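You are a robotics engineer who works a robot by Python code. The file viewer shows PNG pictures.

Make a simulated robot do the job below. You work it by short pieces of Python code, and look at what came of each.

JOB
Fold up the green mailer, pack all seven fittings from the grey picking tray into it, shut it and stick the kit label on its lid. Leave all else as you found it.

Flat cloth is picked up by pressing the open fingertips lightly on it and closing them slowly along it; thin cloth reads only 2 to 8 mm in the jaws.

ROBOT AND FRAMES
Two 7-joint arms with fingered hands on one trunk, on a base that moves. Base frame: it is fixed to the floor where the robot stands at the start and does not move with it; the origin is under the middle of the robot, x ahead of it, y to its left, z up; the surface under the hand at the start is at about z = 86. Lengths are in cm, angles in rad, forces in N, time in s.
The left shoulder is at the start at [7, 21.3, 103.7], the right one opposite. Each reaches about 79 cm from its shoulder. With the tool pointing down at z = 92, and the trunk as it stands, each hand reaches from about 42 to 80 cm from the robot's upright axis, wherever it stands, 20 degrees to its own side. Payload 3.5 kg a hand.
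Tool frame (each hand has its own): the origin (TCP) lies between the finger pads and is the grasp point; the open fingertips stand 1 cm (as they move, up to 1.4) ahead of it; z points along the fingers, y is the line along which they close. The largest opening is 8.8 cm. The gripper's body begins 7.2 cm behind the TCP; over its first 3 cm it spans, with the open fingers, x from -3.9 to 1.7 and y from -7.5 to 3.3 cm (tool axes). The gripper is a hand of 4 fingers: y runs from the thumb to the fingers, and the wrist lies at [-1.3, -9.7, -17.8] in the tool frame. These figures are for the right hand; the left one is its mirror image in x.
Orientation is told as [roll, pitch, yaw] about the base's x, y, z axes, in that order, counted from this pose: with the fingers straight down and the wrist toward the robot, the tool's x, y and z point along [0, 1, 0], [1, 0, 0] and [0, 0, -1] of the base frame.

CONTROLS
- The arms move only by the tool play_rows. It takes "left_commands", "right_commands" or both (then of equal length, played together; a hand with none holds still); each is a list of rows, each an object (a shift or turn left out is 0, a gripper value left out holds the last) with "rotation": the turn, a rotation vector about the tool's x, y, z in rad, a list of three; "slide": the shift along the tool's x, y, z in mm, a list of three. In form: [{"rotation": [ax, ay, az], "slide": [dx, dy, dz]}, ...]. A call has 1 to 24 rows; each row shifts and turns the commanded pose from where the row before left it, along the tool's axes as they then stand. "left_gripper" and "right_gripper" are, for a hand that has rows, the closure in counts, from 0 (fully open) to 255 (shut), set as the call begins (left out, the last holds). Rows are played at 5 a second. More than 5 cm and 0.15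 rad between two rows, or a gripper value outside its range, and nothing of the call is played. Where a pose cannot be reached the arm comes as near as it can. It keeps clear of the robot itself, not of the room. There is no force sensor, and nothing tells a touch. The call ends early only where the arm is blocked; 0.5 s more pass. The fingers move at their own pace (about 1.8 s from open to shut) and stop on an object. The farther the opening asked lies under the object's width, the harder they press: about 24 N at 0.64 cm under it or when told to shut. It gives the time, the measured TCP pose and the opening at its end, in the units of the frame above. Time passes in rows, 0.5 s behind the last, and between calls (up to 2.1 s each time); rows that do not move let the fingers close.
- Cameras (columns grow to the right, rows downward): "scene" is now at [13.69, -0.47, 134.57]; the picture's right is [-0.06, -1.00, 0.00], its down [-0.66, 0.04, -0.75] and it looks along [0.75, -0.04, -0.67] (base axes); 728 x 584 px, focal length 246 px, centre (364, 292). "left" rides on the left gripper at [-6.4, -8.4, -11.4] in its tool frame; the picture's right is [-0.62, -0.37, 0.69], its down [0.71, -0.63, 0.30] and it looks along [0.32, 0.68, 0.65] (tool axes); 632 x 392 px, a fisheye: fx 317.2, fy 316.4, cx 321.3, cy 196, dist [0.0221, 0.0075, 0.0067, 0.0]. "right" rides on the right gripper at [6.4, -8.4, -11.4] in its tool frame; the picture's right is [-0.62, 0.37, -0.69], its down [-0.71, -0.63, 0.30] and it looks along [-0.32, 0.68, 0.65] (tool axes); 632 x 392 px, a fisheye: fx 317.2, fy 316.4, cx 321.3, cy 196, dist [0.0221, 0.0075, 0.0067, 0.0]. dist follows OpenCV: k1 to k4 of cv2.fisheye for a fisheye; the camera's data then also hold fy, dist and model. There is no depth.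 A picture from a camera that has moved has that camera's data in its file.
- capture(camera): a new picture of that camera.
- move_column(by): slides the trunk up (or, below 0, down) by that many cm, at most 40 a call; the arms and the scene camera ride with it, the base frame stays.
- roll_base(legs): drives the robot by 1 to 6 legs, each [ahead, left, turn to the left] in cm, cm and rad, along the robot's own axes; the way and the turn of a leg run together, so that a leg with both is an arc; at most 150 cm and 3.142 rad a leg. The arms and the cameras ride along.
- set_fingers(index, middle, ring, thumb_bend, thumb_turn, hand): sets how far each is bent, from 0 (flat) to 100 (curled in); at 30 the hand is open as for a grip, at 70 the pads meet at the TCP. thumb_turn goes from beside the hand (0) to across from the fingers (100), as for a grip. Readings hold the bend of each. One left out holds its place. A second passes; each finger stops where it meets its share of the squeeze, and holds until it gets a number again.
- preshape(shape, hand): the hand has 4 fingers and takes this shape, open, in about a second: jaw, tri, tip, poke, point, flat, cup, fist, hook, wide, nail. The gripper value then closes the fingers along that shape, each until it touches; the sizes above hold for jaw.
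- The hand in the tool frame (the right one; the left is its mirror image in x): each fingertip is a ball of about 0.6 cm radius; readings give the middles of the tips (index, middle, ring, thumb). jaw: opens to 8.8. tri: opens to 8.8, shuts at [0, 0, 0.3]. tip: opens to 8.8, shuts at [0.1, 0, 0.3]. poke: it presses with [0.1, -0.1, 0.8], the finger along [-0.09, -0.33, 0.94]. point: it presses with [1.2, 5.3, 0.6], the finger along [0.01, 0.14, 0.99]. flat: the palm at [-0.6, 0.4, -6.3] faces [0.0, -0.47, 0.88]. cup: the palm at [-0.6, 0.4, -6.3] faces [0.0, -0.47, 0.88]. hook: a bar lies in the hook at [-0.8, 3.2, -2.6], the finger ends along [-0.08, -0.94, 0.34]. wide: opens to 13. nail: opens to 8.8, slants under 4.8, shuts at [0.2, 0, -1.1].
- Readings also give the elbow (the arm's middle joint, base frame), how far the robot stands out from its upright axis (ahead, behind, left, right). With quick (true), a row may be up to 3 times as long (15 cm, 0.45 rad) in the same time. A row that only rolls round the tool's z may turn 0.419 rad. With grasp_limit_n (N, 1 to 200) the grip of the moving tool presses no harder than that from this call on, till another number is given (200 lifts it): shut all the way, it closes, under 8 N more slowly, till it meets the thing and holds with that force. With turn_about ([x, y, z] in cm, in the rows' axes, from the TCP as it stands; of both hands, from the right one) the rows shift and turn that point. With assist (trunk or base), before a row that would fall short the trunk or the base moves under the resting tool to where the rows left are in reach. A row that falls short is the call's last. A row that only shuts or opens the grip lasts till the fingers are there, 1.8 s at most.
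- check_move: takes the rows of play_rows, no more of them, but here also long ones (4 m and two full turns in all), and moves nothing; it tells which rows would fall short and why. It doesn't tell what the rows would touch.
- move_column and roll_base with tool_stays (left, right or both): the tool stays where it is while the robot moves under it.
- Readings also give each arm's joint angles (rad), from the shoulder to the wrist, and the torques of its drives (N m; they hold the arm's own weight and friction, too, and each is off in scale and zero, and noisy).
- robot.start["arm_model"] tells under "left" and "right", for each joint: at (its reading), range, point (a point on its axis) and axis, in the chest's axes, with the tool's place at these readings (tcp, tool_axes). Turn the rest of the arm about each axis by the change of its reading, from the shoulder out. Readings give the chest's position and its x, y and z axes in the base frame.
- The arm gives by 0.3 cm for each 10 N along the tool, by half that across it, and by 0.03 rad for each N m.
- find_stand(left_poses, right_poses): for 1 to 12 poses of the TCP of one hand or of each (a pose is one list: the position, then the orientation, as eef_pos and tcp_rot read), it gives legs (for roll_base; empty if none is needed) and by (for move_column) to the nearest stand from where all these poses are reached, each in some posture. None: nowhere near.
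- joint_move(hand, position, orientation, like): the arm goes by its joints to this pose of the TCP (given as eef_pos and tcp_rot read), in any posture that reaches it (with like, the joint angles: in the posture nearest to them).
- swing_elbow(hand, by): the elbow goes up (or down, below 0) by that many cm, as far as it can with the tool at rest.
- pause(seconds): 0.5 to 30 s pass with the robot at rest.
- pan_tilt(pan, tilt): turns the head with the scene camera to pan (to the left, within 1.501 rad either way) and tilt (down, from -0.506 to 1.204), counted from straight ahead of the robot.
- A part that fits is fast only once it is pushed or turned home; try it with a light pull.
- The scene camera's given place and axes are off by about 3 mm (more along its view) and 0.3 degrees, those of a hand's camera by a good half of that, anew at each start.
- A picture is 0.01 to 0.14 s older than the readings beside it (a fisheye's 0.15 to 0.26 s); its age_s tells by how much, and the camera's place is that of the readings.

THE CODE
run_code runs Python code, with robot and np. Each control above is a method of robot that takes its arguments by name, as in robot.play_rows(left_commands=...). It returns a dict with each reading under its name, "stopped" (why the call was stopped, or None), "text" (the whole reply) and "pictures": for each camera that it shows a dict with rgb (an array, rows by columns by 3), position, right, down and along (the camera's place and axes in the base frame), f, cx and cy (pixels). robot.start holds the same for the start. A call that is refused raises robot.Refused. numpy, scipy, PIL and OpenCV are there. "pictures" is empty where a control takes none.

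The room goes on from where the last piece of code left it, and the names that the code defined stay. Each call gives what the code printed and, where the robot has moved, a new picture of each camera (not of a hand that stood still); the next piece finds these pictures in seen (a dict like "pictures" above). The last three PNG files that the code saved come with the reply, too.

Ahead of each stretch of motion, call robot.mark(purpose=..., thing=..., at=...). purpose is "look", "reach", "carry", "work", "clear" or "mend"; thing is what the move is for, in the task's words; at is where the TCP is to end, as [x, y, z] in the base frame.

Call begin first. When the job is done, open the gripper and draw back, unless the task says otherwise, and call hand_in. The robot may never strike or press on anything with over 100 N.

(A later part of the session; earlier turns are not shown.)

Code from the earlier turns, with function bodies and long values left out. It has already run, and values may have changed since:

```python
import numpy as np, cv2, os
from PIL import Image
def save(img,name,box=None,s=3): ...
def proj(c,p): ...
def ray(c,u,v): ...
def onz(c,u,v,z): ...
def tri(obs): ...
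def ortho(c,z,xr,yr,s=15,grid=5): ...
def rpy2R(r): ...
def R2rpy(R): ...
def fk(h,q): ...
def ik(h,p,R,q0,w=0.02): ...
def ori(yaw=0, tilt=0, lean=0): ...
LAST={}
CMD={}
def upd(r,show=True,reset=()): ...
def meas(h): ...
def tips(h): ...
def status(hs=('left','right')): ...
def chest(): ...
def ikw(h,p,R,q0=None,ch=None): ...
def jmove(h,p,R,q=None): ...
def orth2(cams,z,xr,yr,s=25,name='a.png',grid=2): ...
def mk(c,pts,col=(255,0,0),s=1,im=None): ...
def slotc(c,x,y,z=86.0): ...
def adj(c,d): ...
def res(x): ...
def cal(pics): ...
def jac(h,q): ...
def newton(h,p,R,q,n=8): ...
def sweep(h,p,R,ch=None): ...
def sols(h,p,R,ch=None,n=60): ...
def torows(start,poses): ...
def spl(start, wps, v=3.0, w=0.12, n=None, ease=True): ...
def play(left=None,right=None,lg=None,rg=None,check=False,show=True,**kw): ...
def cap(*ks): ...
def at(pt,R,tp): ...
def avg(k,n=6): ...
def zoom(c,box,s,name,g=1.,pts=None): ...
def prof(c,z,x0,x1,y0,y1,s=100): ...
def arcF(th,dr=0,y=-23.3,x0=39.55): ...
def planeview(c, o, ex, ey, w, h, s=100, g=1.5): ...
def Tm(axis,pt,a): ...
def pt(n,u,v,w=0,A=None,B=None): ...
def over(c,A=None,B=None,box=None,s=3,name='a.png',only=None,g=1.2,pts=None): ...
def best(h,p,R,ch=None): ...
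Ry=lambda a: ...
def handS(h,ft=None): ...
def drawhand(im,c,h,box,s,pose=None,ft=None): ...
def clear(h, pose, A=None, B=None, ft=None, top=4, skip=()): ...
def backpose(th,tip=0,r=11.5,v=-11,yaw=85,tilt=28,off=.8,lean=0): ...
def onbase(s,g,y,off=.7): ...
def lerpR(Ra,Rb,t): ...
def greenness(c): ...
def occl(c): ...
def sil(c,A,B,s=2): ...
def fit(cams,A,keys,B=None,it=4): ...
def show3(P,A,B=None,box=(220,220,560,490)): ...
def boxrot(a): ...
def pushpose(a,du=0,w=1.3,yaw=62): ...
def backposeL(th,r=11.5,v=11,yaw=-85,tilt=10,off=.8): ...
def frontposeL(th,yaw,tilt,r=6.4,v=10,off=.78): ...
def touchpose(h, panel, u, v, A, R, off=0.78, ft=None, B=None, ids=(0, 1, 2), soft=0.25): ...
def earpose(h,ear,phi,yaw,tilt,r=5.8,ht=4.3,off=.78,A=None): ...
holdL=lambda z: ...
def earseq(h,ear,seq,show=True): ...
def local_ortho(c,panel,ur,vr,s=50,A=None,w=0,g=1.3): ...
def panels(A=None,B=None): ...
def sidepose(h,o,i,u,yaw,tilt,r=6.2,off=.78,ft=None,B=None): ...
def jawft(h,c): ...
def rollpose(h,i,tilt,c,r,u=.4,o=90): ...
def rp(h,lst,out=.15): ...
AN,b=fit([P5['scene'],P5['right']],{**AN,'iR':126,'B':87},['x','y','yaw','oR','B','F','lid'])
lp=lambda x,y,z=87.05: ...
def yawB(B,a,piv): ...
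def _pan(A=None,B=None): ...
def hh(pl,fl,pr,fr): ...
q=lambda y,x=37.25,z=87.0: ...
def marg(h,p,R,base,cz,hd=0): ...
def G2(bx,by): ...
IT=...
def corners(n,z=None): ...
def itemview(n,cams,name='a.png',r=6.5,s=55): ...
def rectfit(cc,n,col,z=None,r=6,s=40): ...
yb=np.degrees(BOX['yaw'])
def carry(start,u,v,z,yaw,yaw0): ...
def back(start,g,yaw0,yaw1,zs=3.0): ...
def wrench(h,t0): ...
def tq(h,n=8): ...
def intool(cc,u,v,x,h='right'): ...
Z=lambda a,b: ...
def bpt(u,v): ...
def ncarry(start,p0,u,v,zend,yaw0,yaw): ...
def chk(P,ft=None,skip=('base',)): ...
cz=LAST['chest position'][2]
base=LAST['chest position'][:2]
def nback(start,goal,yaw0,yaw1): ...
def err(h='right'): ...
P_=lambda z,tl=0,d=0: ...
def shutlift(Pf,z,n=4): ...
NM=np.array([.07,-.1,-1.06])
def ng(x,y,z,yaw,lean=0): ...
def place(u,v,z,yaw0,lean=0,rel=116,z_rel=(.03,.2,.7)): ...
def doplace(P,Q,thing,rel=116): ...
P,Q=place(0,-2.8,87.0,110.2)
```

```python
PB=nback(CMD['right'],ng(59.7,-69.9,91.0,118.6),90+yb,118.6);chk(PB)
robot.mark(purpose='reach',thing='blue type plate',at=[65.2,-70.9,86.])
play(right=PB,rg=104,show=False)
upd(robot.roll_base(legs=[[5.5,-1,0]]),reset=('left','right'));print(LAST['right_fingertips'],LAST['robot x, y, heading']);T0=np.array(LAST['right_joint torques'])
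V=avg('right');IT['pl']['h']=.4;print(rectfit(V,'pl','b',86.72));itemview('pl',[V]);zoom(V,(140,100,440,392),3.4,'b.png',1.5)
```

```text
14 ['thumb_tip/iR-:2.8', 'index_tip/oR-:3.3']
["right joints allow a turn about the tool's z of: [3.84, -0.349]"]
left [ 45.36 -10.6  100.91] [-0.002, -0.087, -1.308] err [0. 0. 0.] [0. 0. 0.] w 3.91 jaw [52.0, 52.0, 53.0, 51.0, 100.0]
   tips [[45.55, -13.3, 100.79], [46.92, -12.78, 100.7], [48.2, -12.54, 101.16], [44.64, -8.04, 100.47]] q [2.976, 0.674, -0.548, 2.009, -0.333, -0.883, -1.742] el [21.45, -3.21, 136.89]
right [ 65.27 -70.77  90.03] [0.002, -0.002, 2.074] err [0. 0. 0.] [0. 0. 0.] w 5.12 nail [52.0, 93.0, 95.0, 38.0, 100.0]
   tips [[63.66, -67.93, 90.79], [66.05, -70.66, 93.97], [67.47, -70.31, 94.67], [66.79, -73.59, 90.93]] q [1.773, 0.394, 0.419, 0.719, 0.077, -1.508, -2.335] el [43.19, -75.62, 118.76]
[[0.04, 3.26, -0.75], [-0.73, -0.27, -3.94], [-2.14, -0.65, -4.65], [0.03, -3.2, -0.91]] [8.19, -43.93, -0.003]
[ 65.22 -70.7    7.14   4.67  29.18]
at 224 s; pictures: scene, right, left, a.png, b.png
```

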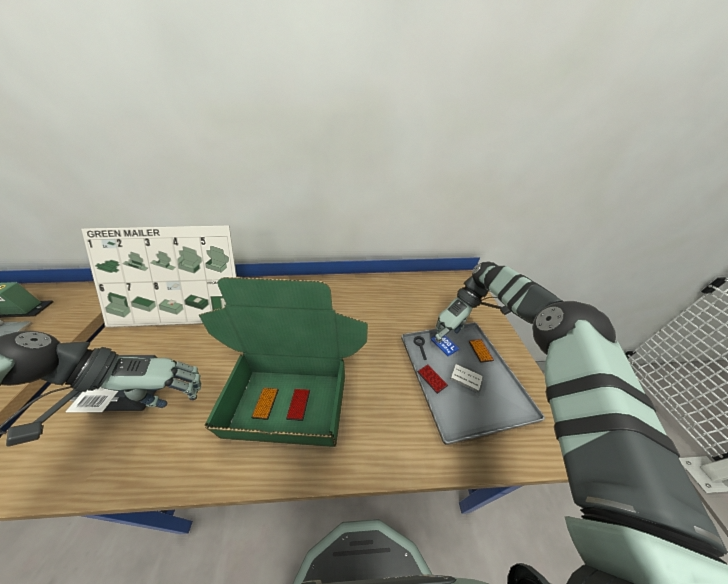

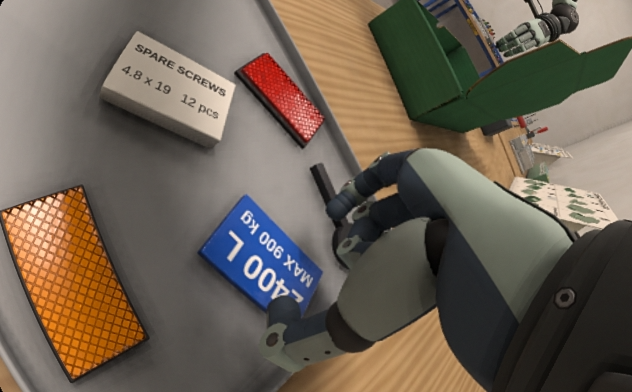

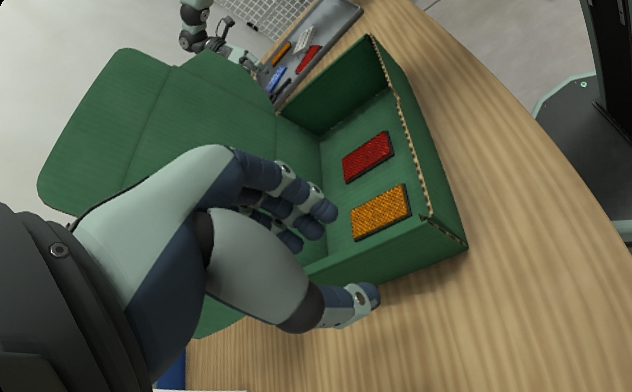

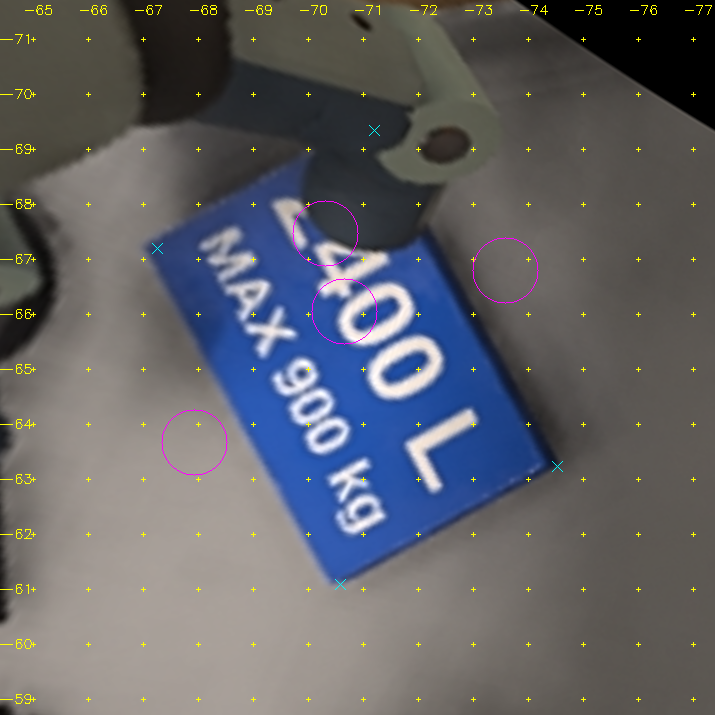

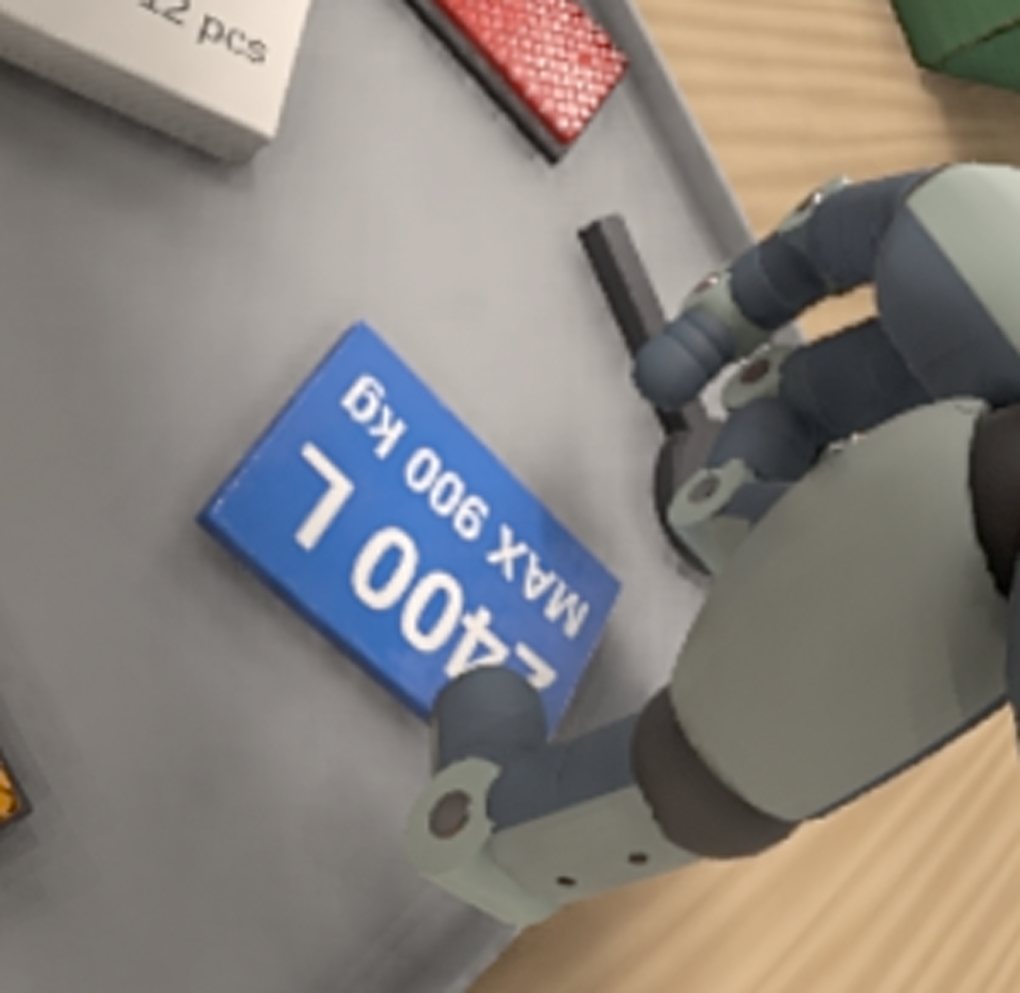

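```python
cx=np.array([65.32,-70.68]);yw=119.1
P_=lambda z:(np.r_[cx-(ori(yw)@[.05,0,0])[:2],z],ori(yw))
play(right=[P_(88.6),P_(87.2),P_(86.3),P_(85.9)]);print(LAST['right_fingertips'],wrench('right',T0).round(1))
c=cap('right');itemview('pl',[c['right']]);zoom(c['right'],(140,140,400,392),3,'b.png',1.5)
```

```text
["right joints allow a turn about the tool's z of: [3.84, -0.175]"]
right [ 65.24 -70.64  86.2 ] [0.0, -0.002, 2.074] err [-0.12  0.02  0.3 ] [ 0.002  0.001 -0.005] w 5.09 nail [52.0, 93.0, 95.0, 38.0, 100.0]
   tips [[63.7, -67.79, 87.16], [66.01, -70.53, 90.14], [67.43, -70.19, 90.85], [66.86, -73.52, 87.06]] q [1.641, 0.37, 0.447, 0.595, 0.038, -1.511, -2.335] el [43.77, -74.87, 115.05]
[[-0.02, 3.24, -0.95], [-0.73, -0.27, -3.94], [-2.14, -0.65, -4.65], [-0.03, -3.3, -0.87]] [-1.2  0.7  5.8]
at 225 s; pictures: scene, right, a.png, b.png
```

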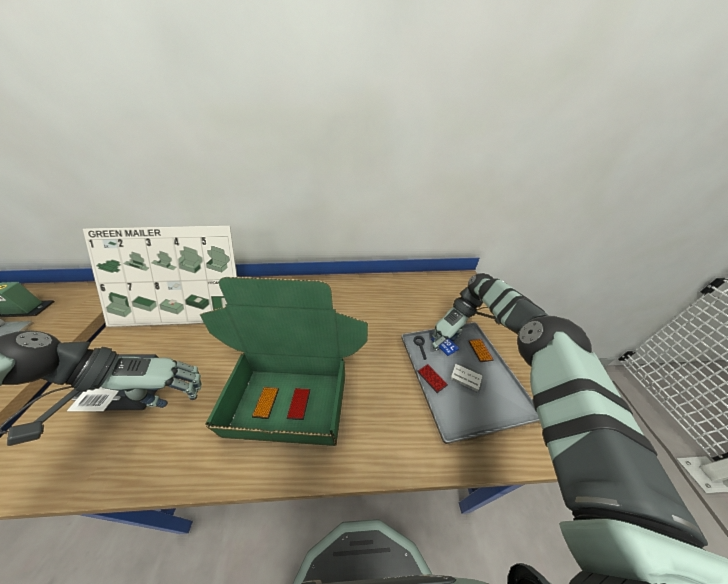

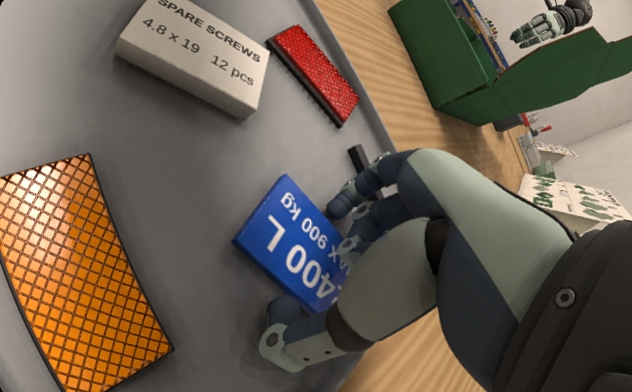

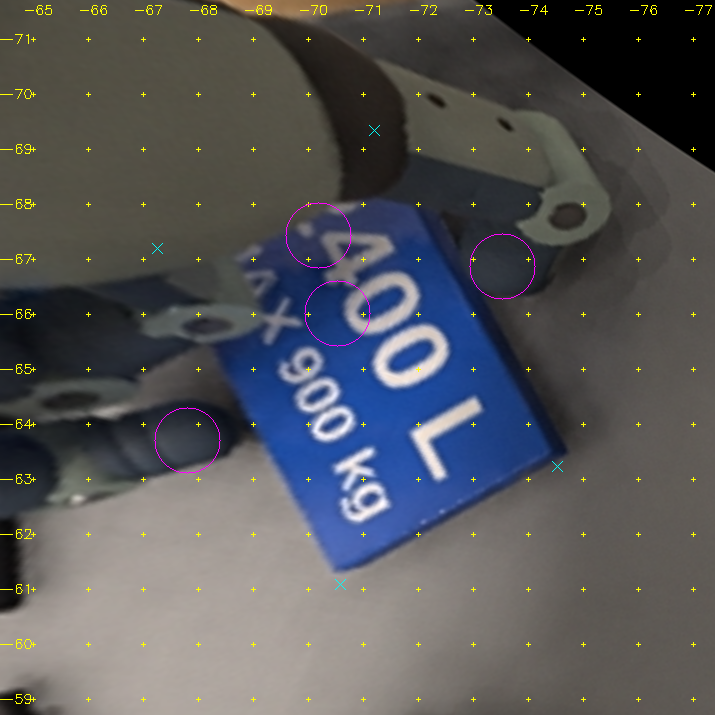

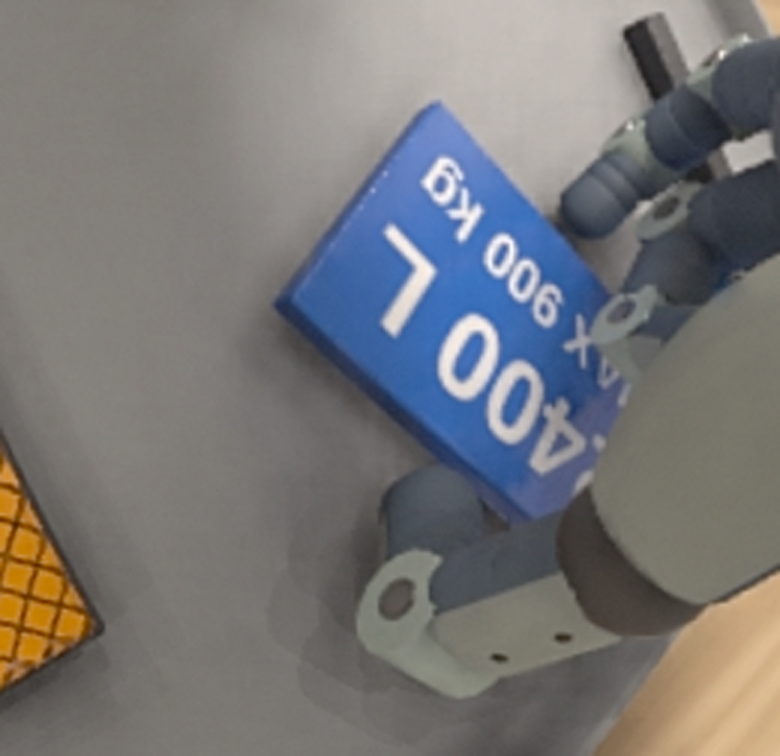

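```python
robot.mark(purpose='carry',thing='blue type plate',at=[*map(float,bpt(0,-2.8)),86.6])
cc=shutlift(P_,85.72);zoom(cc,(140,140,400,392),3,'b.png',1.5)
```

```text
["right joints allow a turn about the tool's z of: [3.84, -0.175]"]
shut 4.2 [0.2 0.8 4.1] [87.09 87.11]
["right joints allow a turn about the tool's z of: [3.84, -0.175]"]
lift 4.02 [[0.11, 2.57, -1.1], [-0.69, -0.3, -4.68], [-2.13, -0.43, -5.27], [0.05, -2.61, -1.12]]
at 228 s; pictures: scene, right, b.png
```

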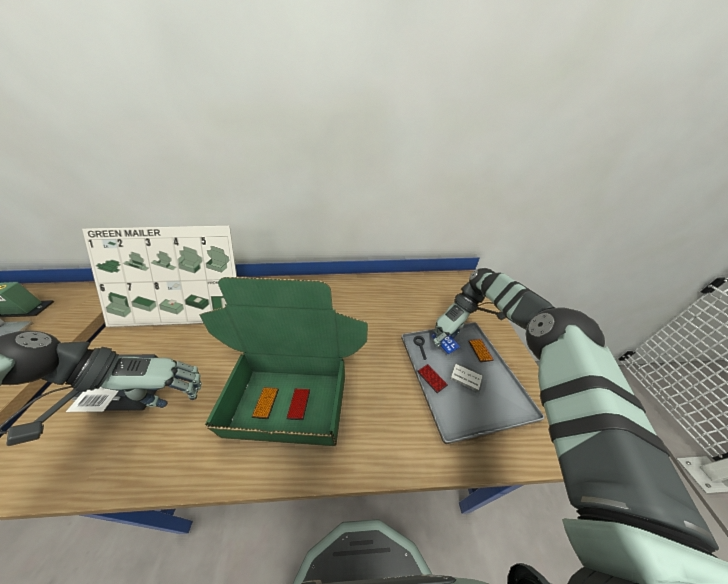

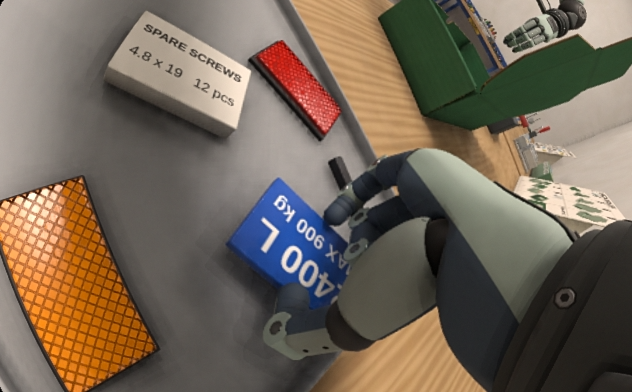

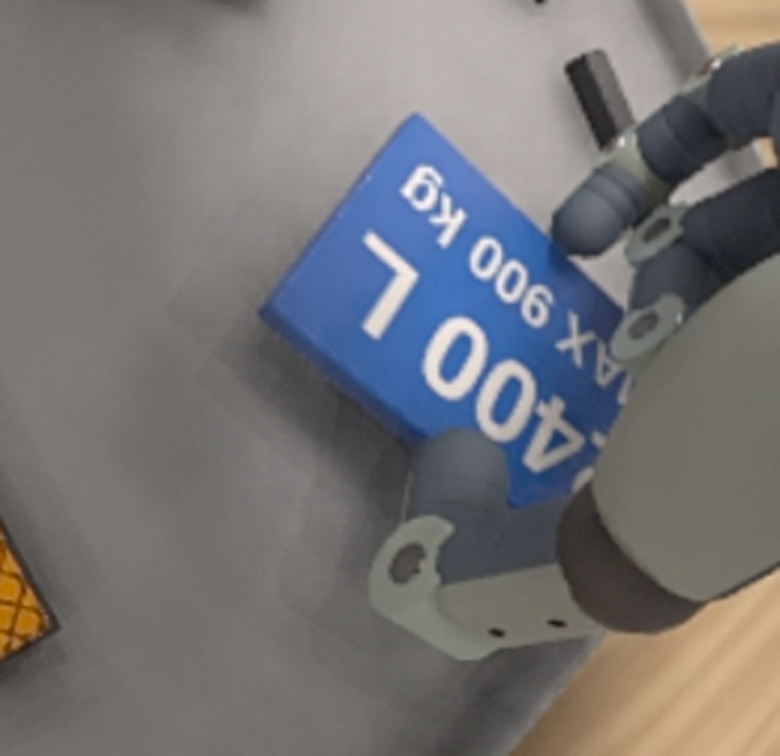

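```python
cs=avg('scene');A,B=fit([cs,avg('left')],AN,['x','y','yaw','B'])
IT['A']=dict(c=tuple(bpt(0,5.3)),a=yb,L=7.2,W=3.8,h=.6);IT['B']=dict(c=tuple(bpt(0,-2.8)),a=yb,L=7.2,W=3.8,h=.6)
cl=avg('left');print(rectfit(cs,'A','o'),rectfit(cs,'B','r'),rectfit(cl,'A','o'),rectfit(cl,'B','r'),bpt(0,5.3),bpt(0,-2.8))
def place(u,v,z,yaw0,lean=0,z_rel=(.03,.2,.7),yaw=None):
    st=CMD['right'];x,y,z0=st[0]+st[1]@NM;yaw=90+yb if yaw is None else yaw;tx,ty=bpt(u,v);ym=lambda t:yaw0+(yaw-yaw0)*t
    W=[ng(x,y,z0+2.0,ym(0.02),lean),ng(x*.42+47.5*.58,min(y*.55-44*.45,-56),96.4,ym(.3),lean),ng(47.3,-44,99.3,ym(.62),lean),ng(tx-.6,ty-(3.5 if v>0 else .8),97.3,ym(.97),lean),ng(tx,ty,z+3.6,yaw,lean),ng(tx,ty,z+1.0,yaw,lean)]
    P=spl(st,W,v=4.2,w=.13)+[ng(tx,ty,z+.25,yaw,lean),ng(tx,ty,z,yaw,lean)];chk(P[2:-3]);print('left hand',min(hh(CMD['left'],None,q_,None)[0] for q_ in P))
    return P,[ng(tx,ty,z+d,yaw,lean) for d in z_rel]
P,Q=place(0,-2.8,87.68,119.1);play(right=P,check=True)
```

```text
{'x': 50.08, 'y': -27.37, 'yaw': -0.118, 'B': 87.0}
[ 50.47 -21.87   7.04   3.72  -8.13] [ 49.75 -29.96   6.88   3.5   -6.03] [ 50.57 -21.86   7.11   3.64  -8.31] [ 49.9  -29.9    6.97   3.55  -6.48] [ 50.68136018 -22.0772247 ] [ 49.71084332 -30.11887236]
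14 ['thumb_tip/iR-:3.6', 'wrist/dR+:3.7']
left hand 11.3
every row is in reach
right fingertips at the last pose, as now bent (base frame): [[49.9, -27.3, 87.6], [50.3, -30.3, 91.2], [51.7, -30.6, 91.8], [49.3, -32.5, 87.6]]
at 228 s; pictures: scene
```

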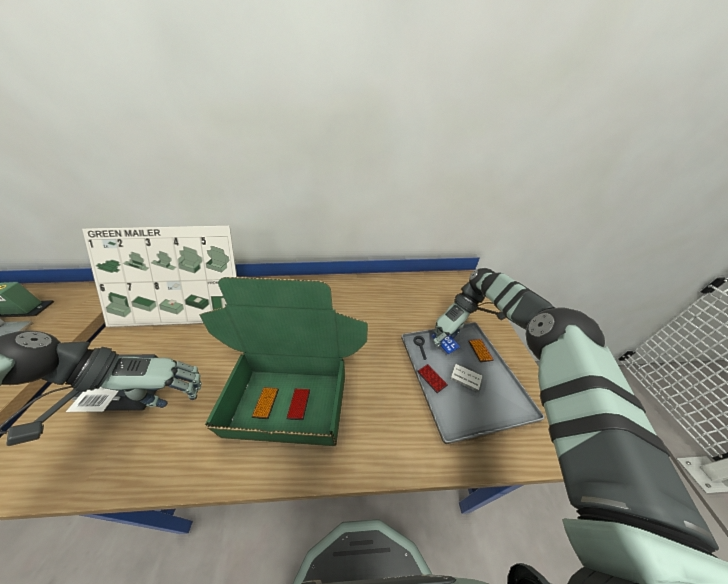

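```python
Vo=V;print(rectfit(Vo,'o2','o',86.9))
doplace(P,Q,'blue type plate',rel=104)
orth2([Vo],87.75,(55,70),(-88,-74),s=45,name='b.png',grid=1)
```

```text
[ 62.57 -80.63   7.1    3.68   4.91]
["right joints allow a turn about the tool's z of: [1.396, -1.222]"]
at box 4.08
["right joints allow a turn about the tool's z of: [1.222, -1.222]"]
right [ 49.68 -29.8   87.08] [-0.003, 0.005, 1.451] err [-0.11  0.23 -0.24] [-0.005 -0.002  0.   ] w 5.09 nail [51.0, 93.0, 95.0, 38.0, 100.0]
   tips [[50.08, -26.62, 87.8], [50.28, -30.17, 91.03], [51.65, -30.53, 91.8], [49.32, -33.0, 87.98]] q [1.916, -0.049, 0.894, 1.665, 0.234, -0.077, -1.208] el [43.77, -61.85, 124.13]
at 235 s; pictures: scene, right, a.png, b.png
```

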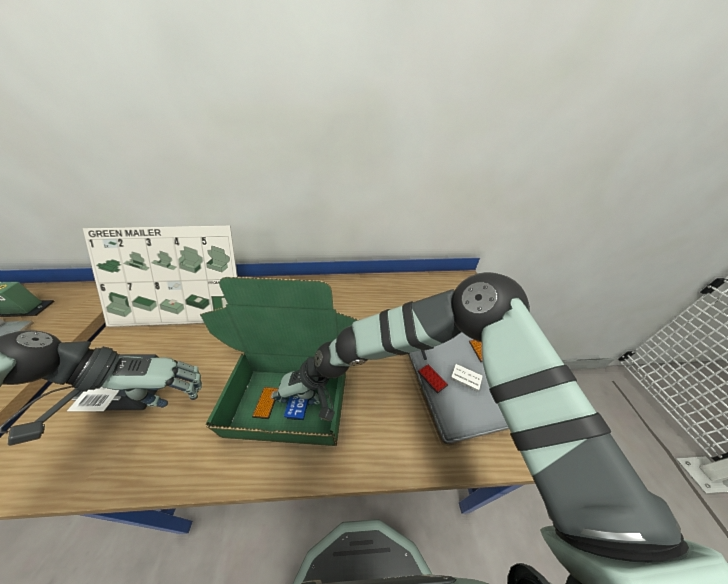

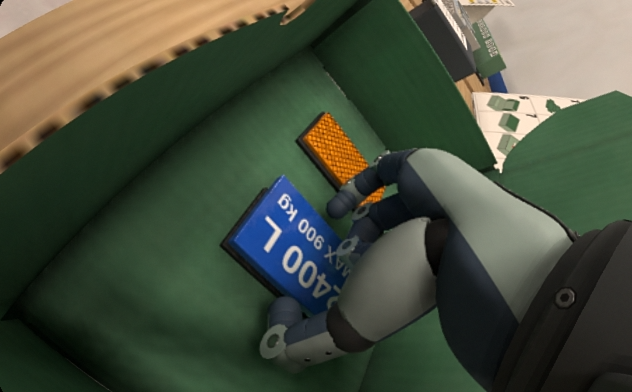

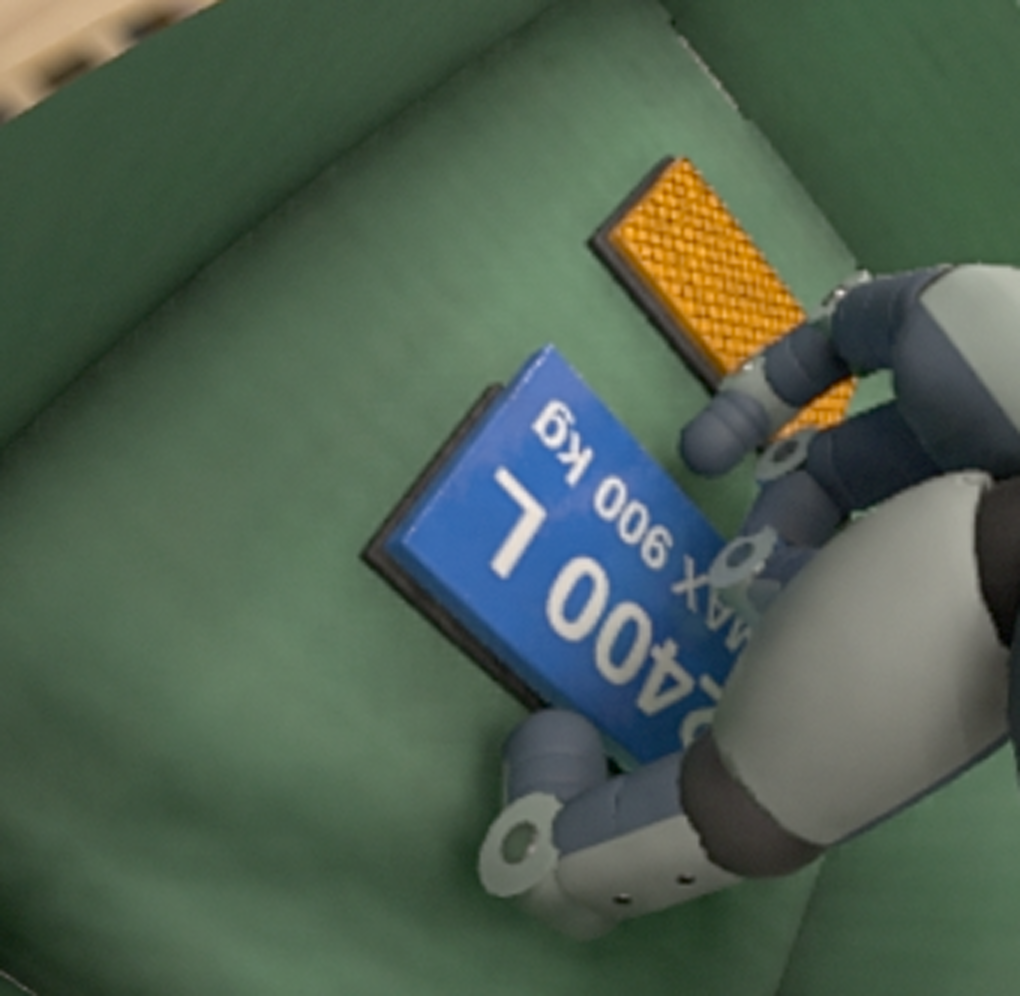

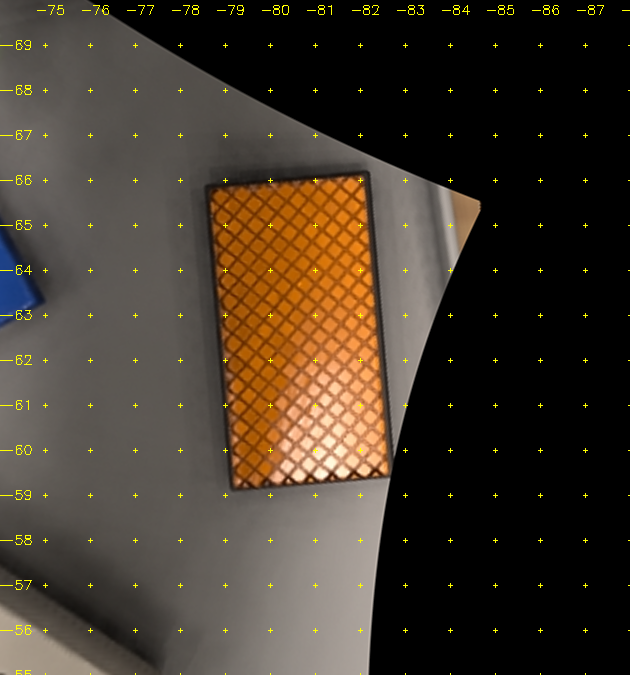

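```python
def nback(start,goal,yaw0,yaw1):
    p=start[0]+start[1]@NM;ym=lambda t:yaw0+(yaw1-yaw0)*t;v=(np.linalg.inv(panels(AN)['base'][0])@np.r_[p,1])[1];g=goal[0]
    W=[ng(p[0],p[1],max(p[2]+2.5,91),yaw0),ng(p[0]-.6,p[1]-(3.5 if v>0 else 1.2),97,ym(.03)),ng(47.5,-44,98.6,ym(.35)),ng(g[0]*.42+47.5*.58,min(g[1]*.55-44*.45,-56),96.2,ym(.72)),(g+[-.3,.6,2.2],ori(ym(.98))),goal]
    return spl(start,W,v=4.6,w=.145)
IT['o2'].update(c=(62.57,-80.6),a=4.9,h=.6);yw=94.9;a=np.radians(yw);e=np.array([np.cos(a),np.sin(a)])
c0_=np.array(IT['o2']['c'])+e*2.05
PB=nback(CMD['right'],(np.r_[c0_,88.9],ori(yw,1)),90+yb,yw);chk(PB,ft=[[0,4.8,.2],[-.7,-.3,-4],[-2.1,-.7,-4.6],[0,-4.8,.2]])
robot.mark(purpose='reach',thing='orange reflector',at=[*map(float,c0_),87.])
play(right=PB,rg=22);print(LAST['right_fingertips']);T0=np.array(LAST['right_joint torques'])
V=avg('right');print(rectfit(V,'o2','o',86.9));itemview('o2',[V]);orth2([V],87.75,(56,68),(-88,-76),s=55,name='b.png',grid=1);zoom(V,(140,140,400,392),3.4,'c.png',1.5)
```

```text
17 ['thumb_tip/iR-:1.5', 'thumb_tip/table:1.9']
["right joints allow a turn about the tool's z of: [3.84, -2.269]"]
right [ 62.16 -78.44  88.94] [0.0, -0.014, 1.659] err [-0.23  0.12  0.04] [-0.003 -0.     0.003] w 7.95 nail [34.0, 93.0, 95.0, 33.0, 98.0]
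   tips [[61.71, -74.1, 88.64], [62.84, -78.76, 92.89], [64.26, -78.83, 93.64], [62.53, -83.07, 88.63]] q [1.899, 0.693, 0.417, 1.0, 0.133, -1.241, -2.199] el [38.46, -83.29, 120.55]
[[0.07, 4.36, 0.36], [-0.65, -0.32, -3.95], [-2.06, -0.51, -4.71], [0.04, -4.65, 0.24]]
[ 61.96 -80.7    5.88   3.73   4.33]
at 239 s; pictures: scene, right, a.png, b.png, c.png
```

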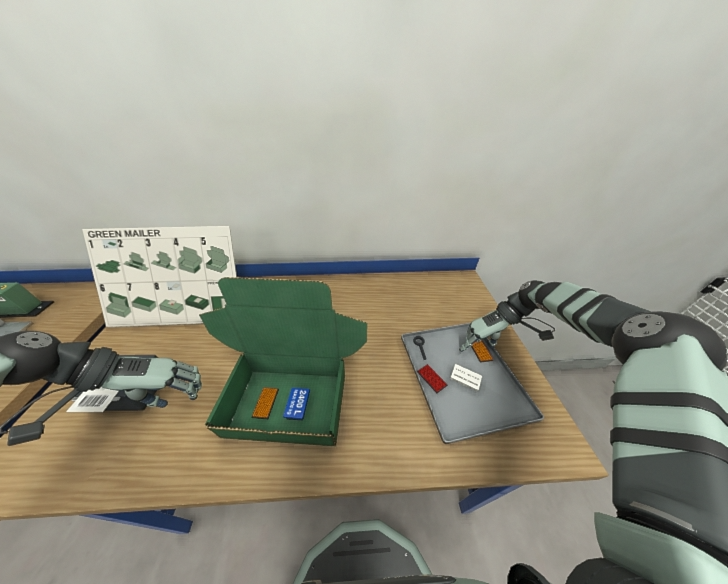

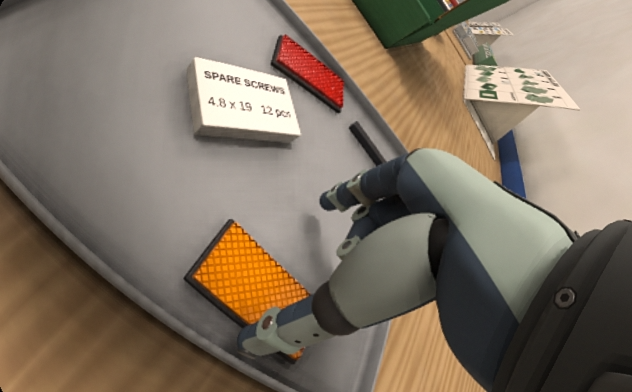

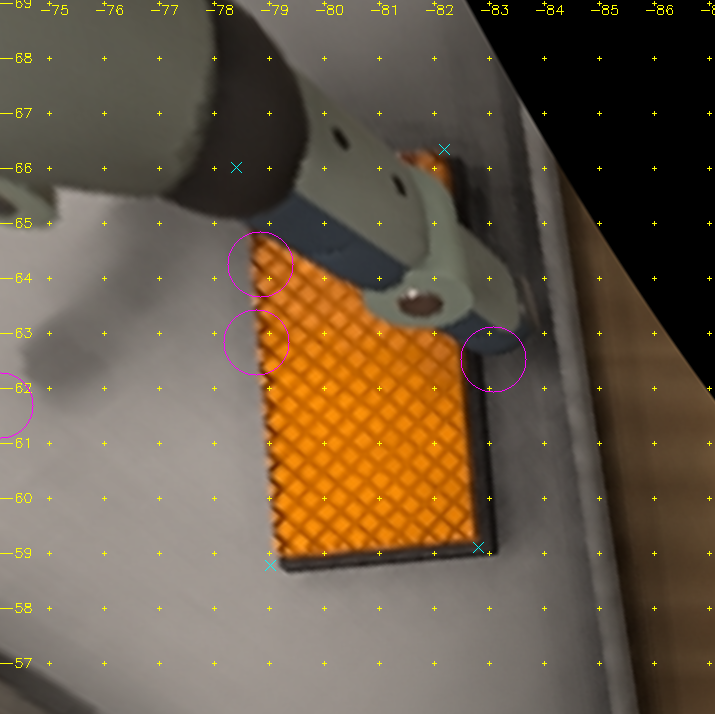

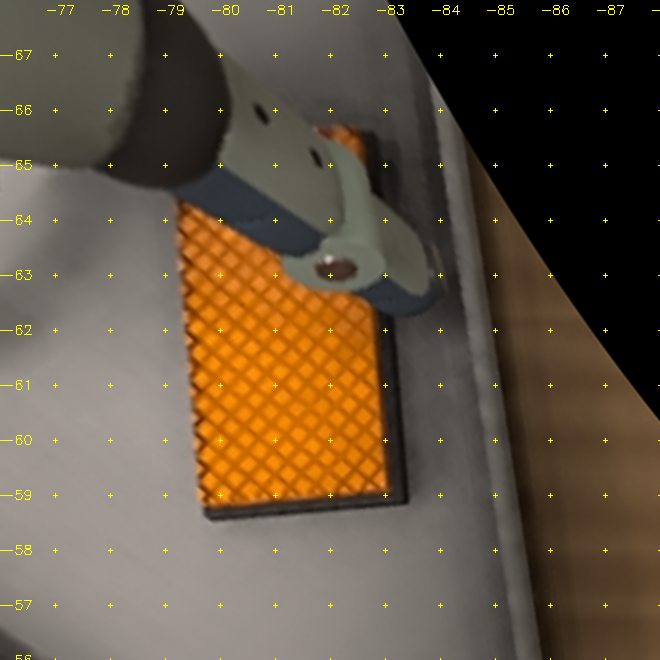

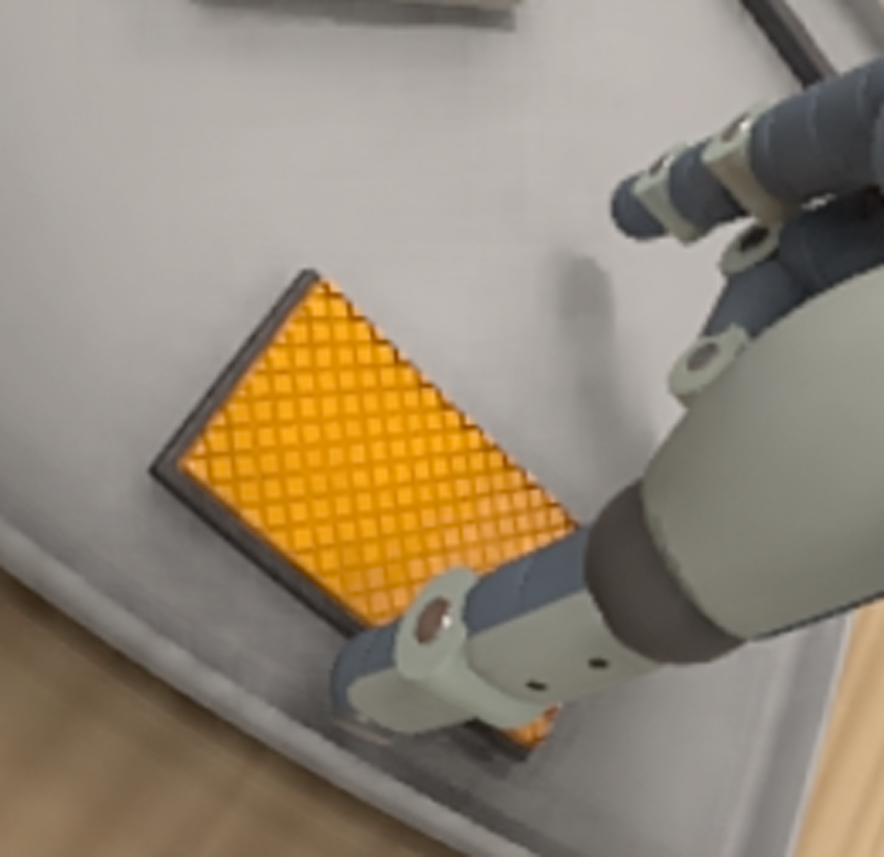

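```python
cc=cap('right')['right'];print(LAST['right_fingertips'])
im=zoom(V,(220,300,300,375),12,None,1.5);p,R=meas('right')
for yy,col in ((-4.65,(255,0,0)),(-5.0,(0,255,0))):
    ctr=p+R@[.04,yy,.24];d=ctr-V['position'];d/=np.linalg.norm(d);a1=np.cross(d,[0,0,1]);a1/=np.linalg.norm(a1);a2=np.cross(d,a1)
    for t in np.linspace(0,6.28,40):
        u,v=proj(V,ctr+.66*(a1*np.cos(t)+a2*np.sin(t)));cv2.circle(im,(int((u+.5-220)*12),int((v+.5-300)*12)),2,col,-1)
Image.fromarray(im).save('a.png')
```

```text
[[0.07, 4.36, 0.36], [-0.65, -0.32, -3.95], [-2.06, -0.51, -4.71], [0.04, -4.65, 0.24]]
at 239 s; pictures: a.png
```

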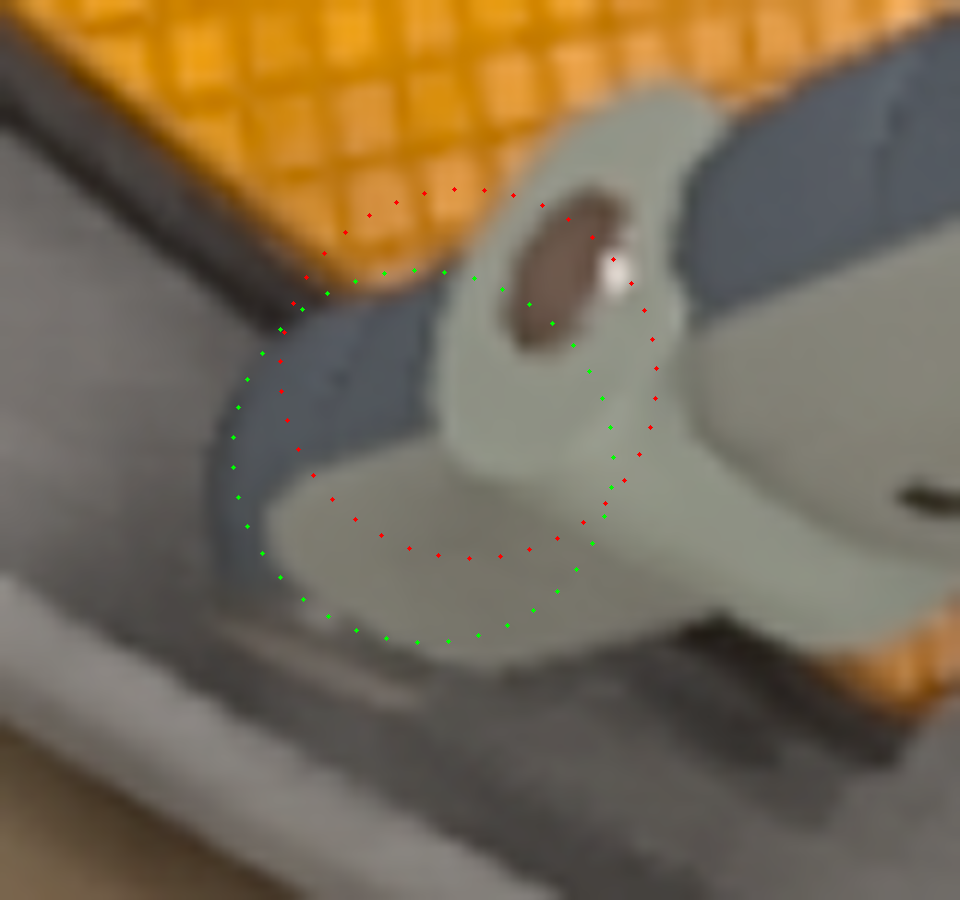

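```python
c0_=CMD['right'][0][:2]+[.17,.15];yw=94.5
P_=lambda z,tl=0:(np.r_[c0_,z],ori(yw,tl))
play(right=[P_(88.2,1),P_(87.5,1),P_(87.15,1)],show=False);print(wrench('right',T0).round(1),err().round(2))
if wrench('right',T0)[2]<7 and err()[2]<.45:
    play(right=[P_(86.85,1),P_(86.4,.7),P_(86.0,.3),P_(85.8,0)],rg=116);print(LAST['right_fingertips'],wrench('right',T0).round(1))
c=cap('right');itemview('o2',[c['right']]);zoom(c['right'],(140,140,400,392),3,'b.png',1.5)
```

```text
["right joints allow a turn about the tool's z of: [3.665, -1.047]"]
[-0.5  0.6  2.8] [-0.17  0.15  0.01]
["right joints allow a turn about the tool's z of: [3.665, -0.873]"]
right [ 62.35 -78.22  86.12] [-0.003, -0.002, 1.65] err [-0.21  0.19  0.32] [ 0.002 -0.003  0.001] w 3.54 nail [64.0, 96.0, 98.0, 37.0, 100.0]
   tips [[62.08, -76.01, 87.16], [63.06, -78.46, 90.6], [64.48, -78.68, 91.12], [62.58, -80.66, 87.13]] q [1.813, 0.677, 0.443, 0.96, 0.099, -1.203, -2.19] el [39.1, -82.75, 119.04]
[[0.09, 2.23, -1.04], [-0.7, -0.29, -4.48], [-2.1, -0.62, -4.99], [-0.04, -2.45, -1.01]] [1.3 0.8 6.5]
at 241 s; pictures: scene, right, a.png, b.png
```

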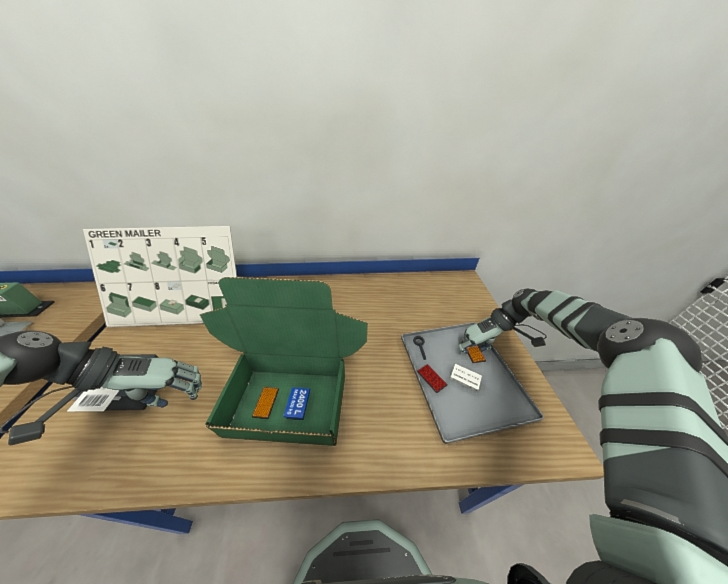

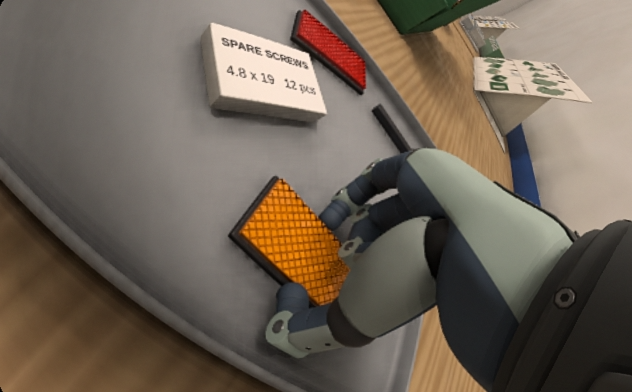

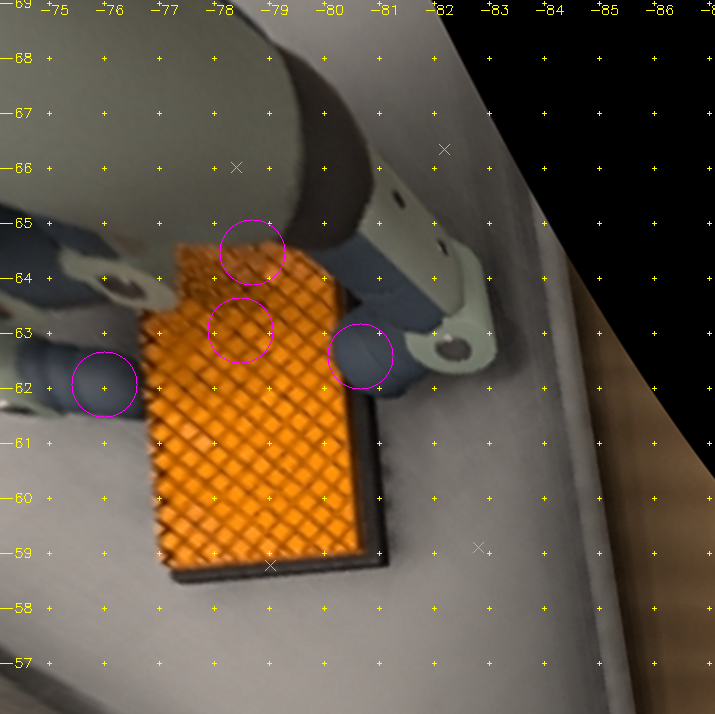

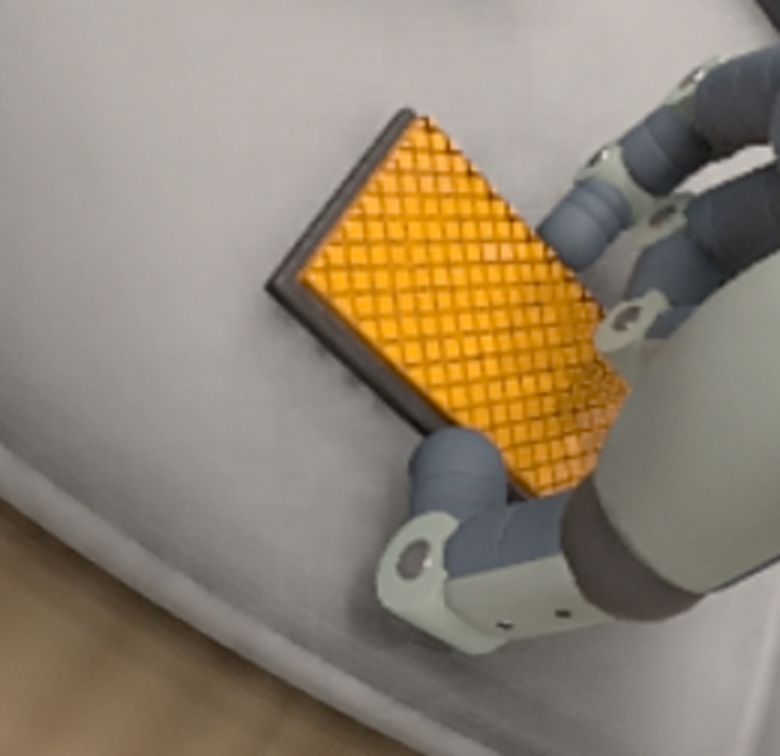

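```python
robot.mark(purpose='carry',thing='orange reflector',at=[*map(float,bpt(0,5.3)),86.6])
cc=shutlift(lambda z:P_(z,0),85.8,n=2);zoom(cc,(140,140,400,392),3,'b.png',1.5)
if 3.1<LAST['right_grip_width']<3.8:
    P,Q=place(-.1,5.45,87.68,94.5)
    doplace(P,Q,'orange reflector')
```

```text
["right joints allow a turn about the tool's z of: [3.665, -0.873]"]
shut 3.5 [0.8 1.1 4.6] [87.05 87.04]
["right joints allow a turn about the tool's z of: [3.665, -2.269]"]
lift 3.44 [[0.13, 2.38, -1.15], [-0.72, -0.19, -4.76], [-2.14, -0.34, -5.35], [0.11, -2.36, -1.08]]
17 ['index/iL-:1.4', 'index/iL-:3.1']
left hand 5.4
["right joints allow a turn about the tool's z of: [1.047, -0.524]"]
at box 3.36
["right joints allow a turn about the tool's z of: [1.047, -0.524]"]
right [ 50.66 -21.63  87.14] [-0.001, 0.003, 1.453] err [-0.02  0.2  -0.18] [-0.003 -0.001  0.002] w 4.82 nail [55.0, 93.0, 95.0, 38.0, 100.0]
   tips [[50.99, -18.67, 88.16], [51.35, -21.96, 91.16], [52.71, -22.5, 91.87], [50.31, -24.7, 88.29]] q [1.841, -0.291, 0.939, 1.333, 0.284, -0.192, -1.148] el [42.38, -54.71, 121.66]
at 250 s; pictures: scene, right, b.png, a.png
```

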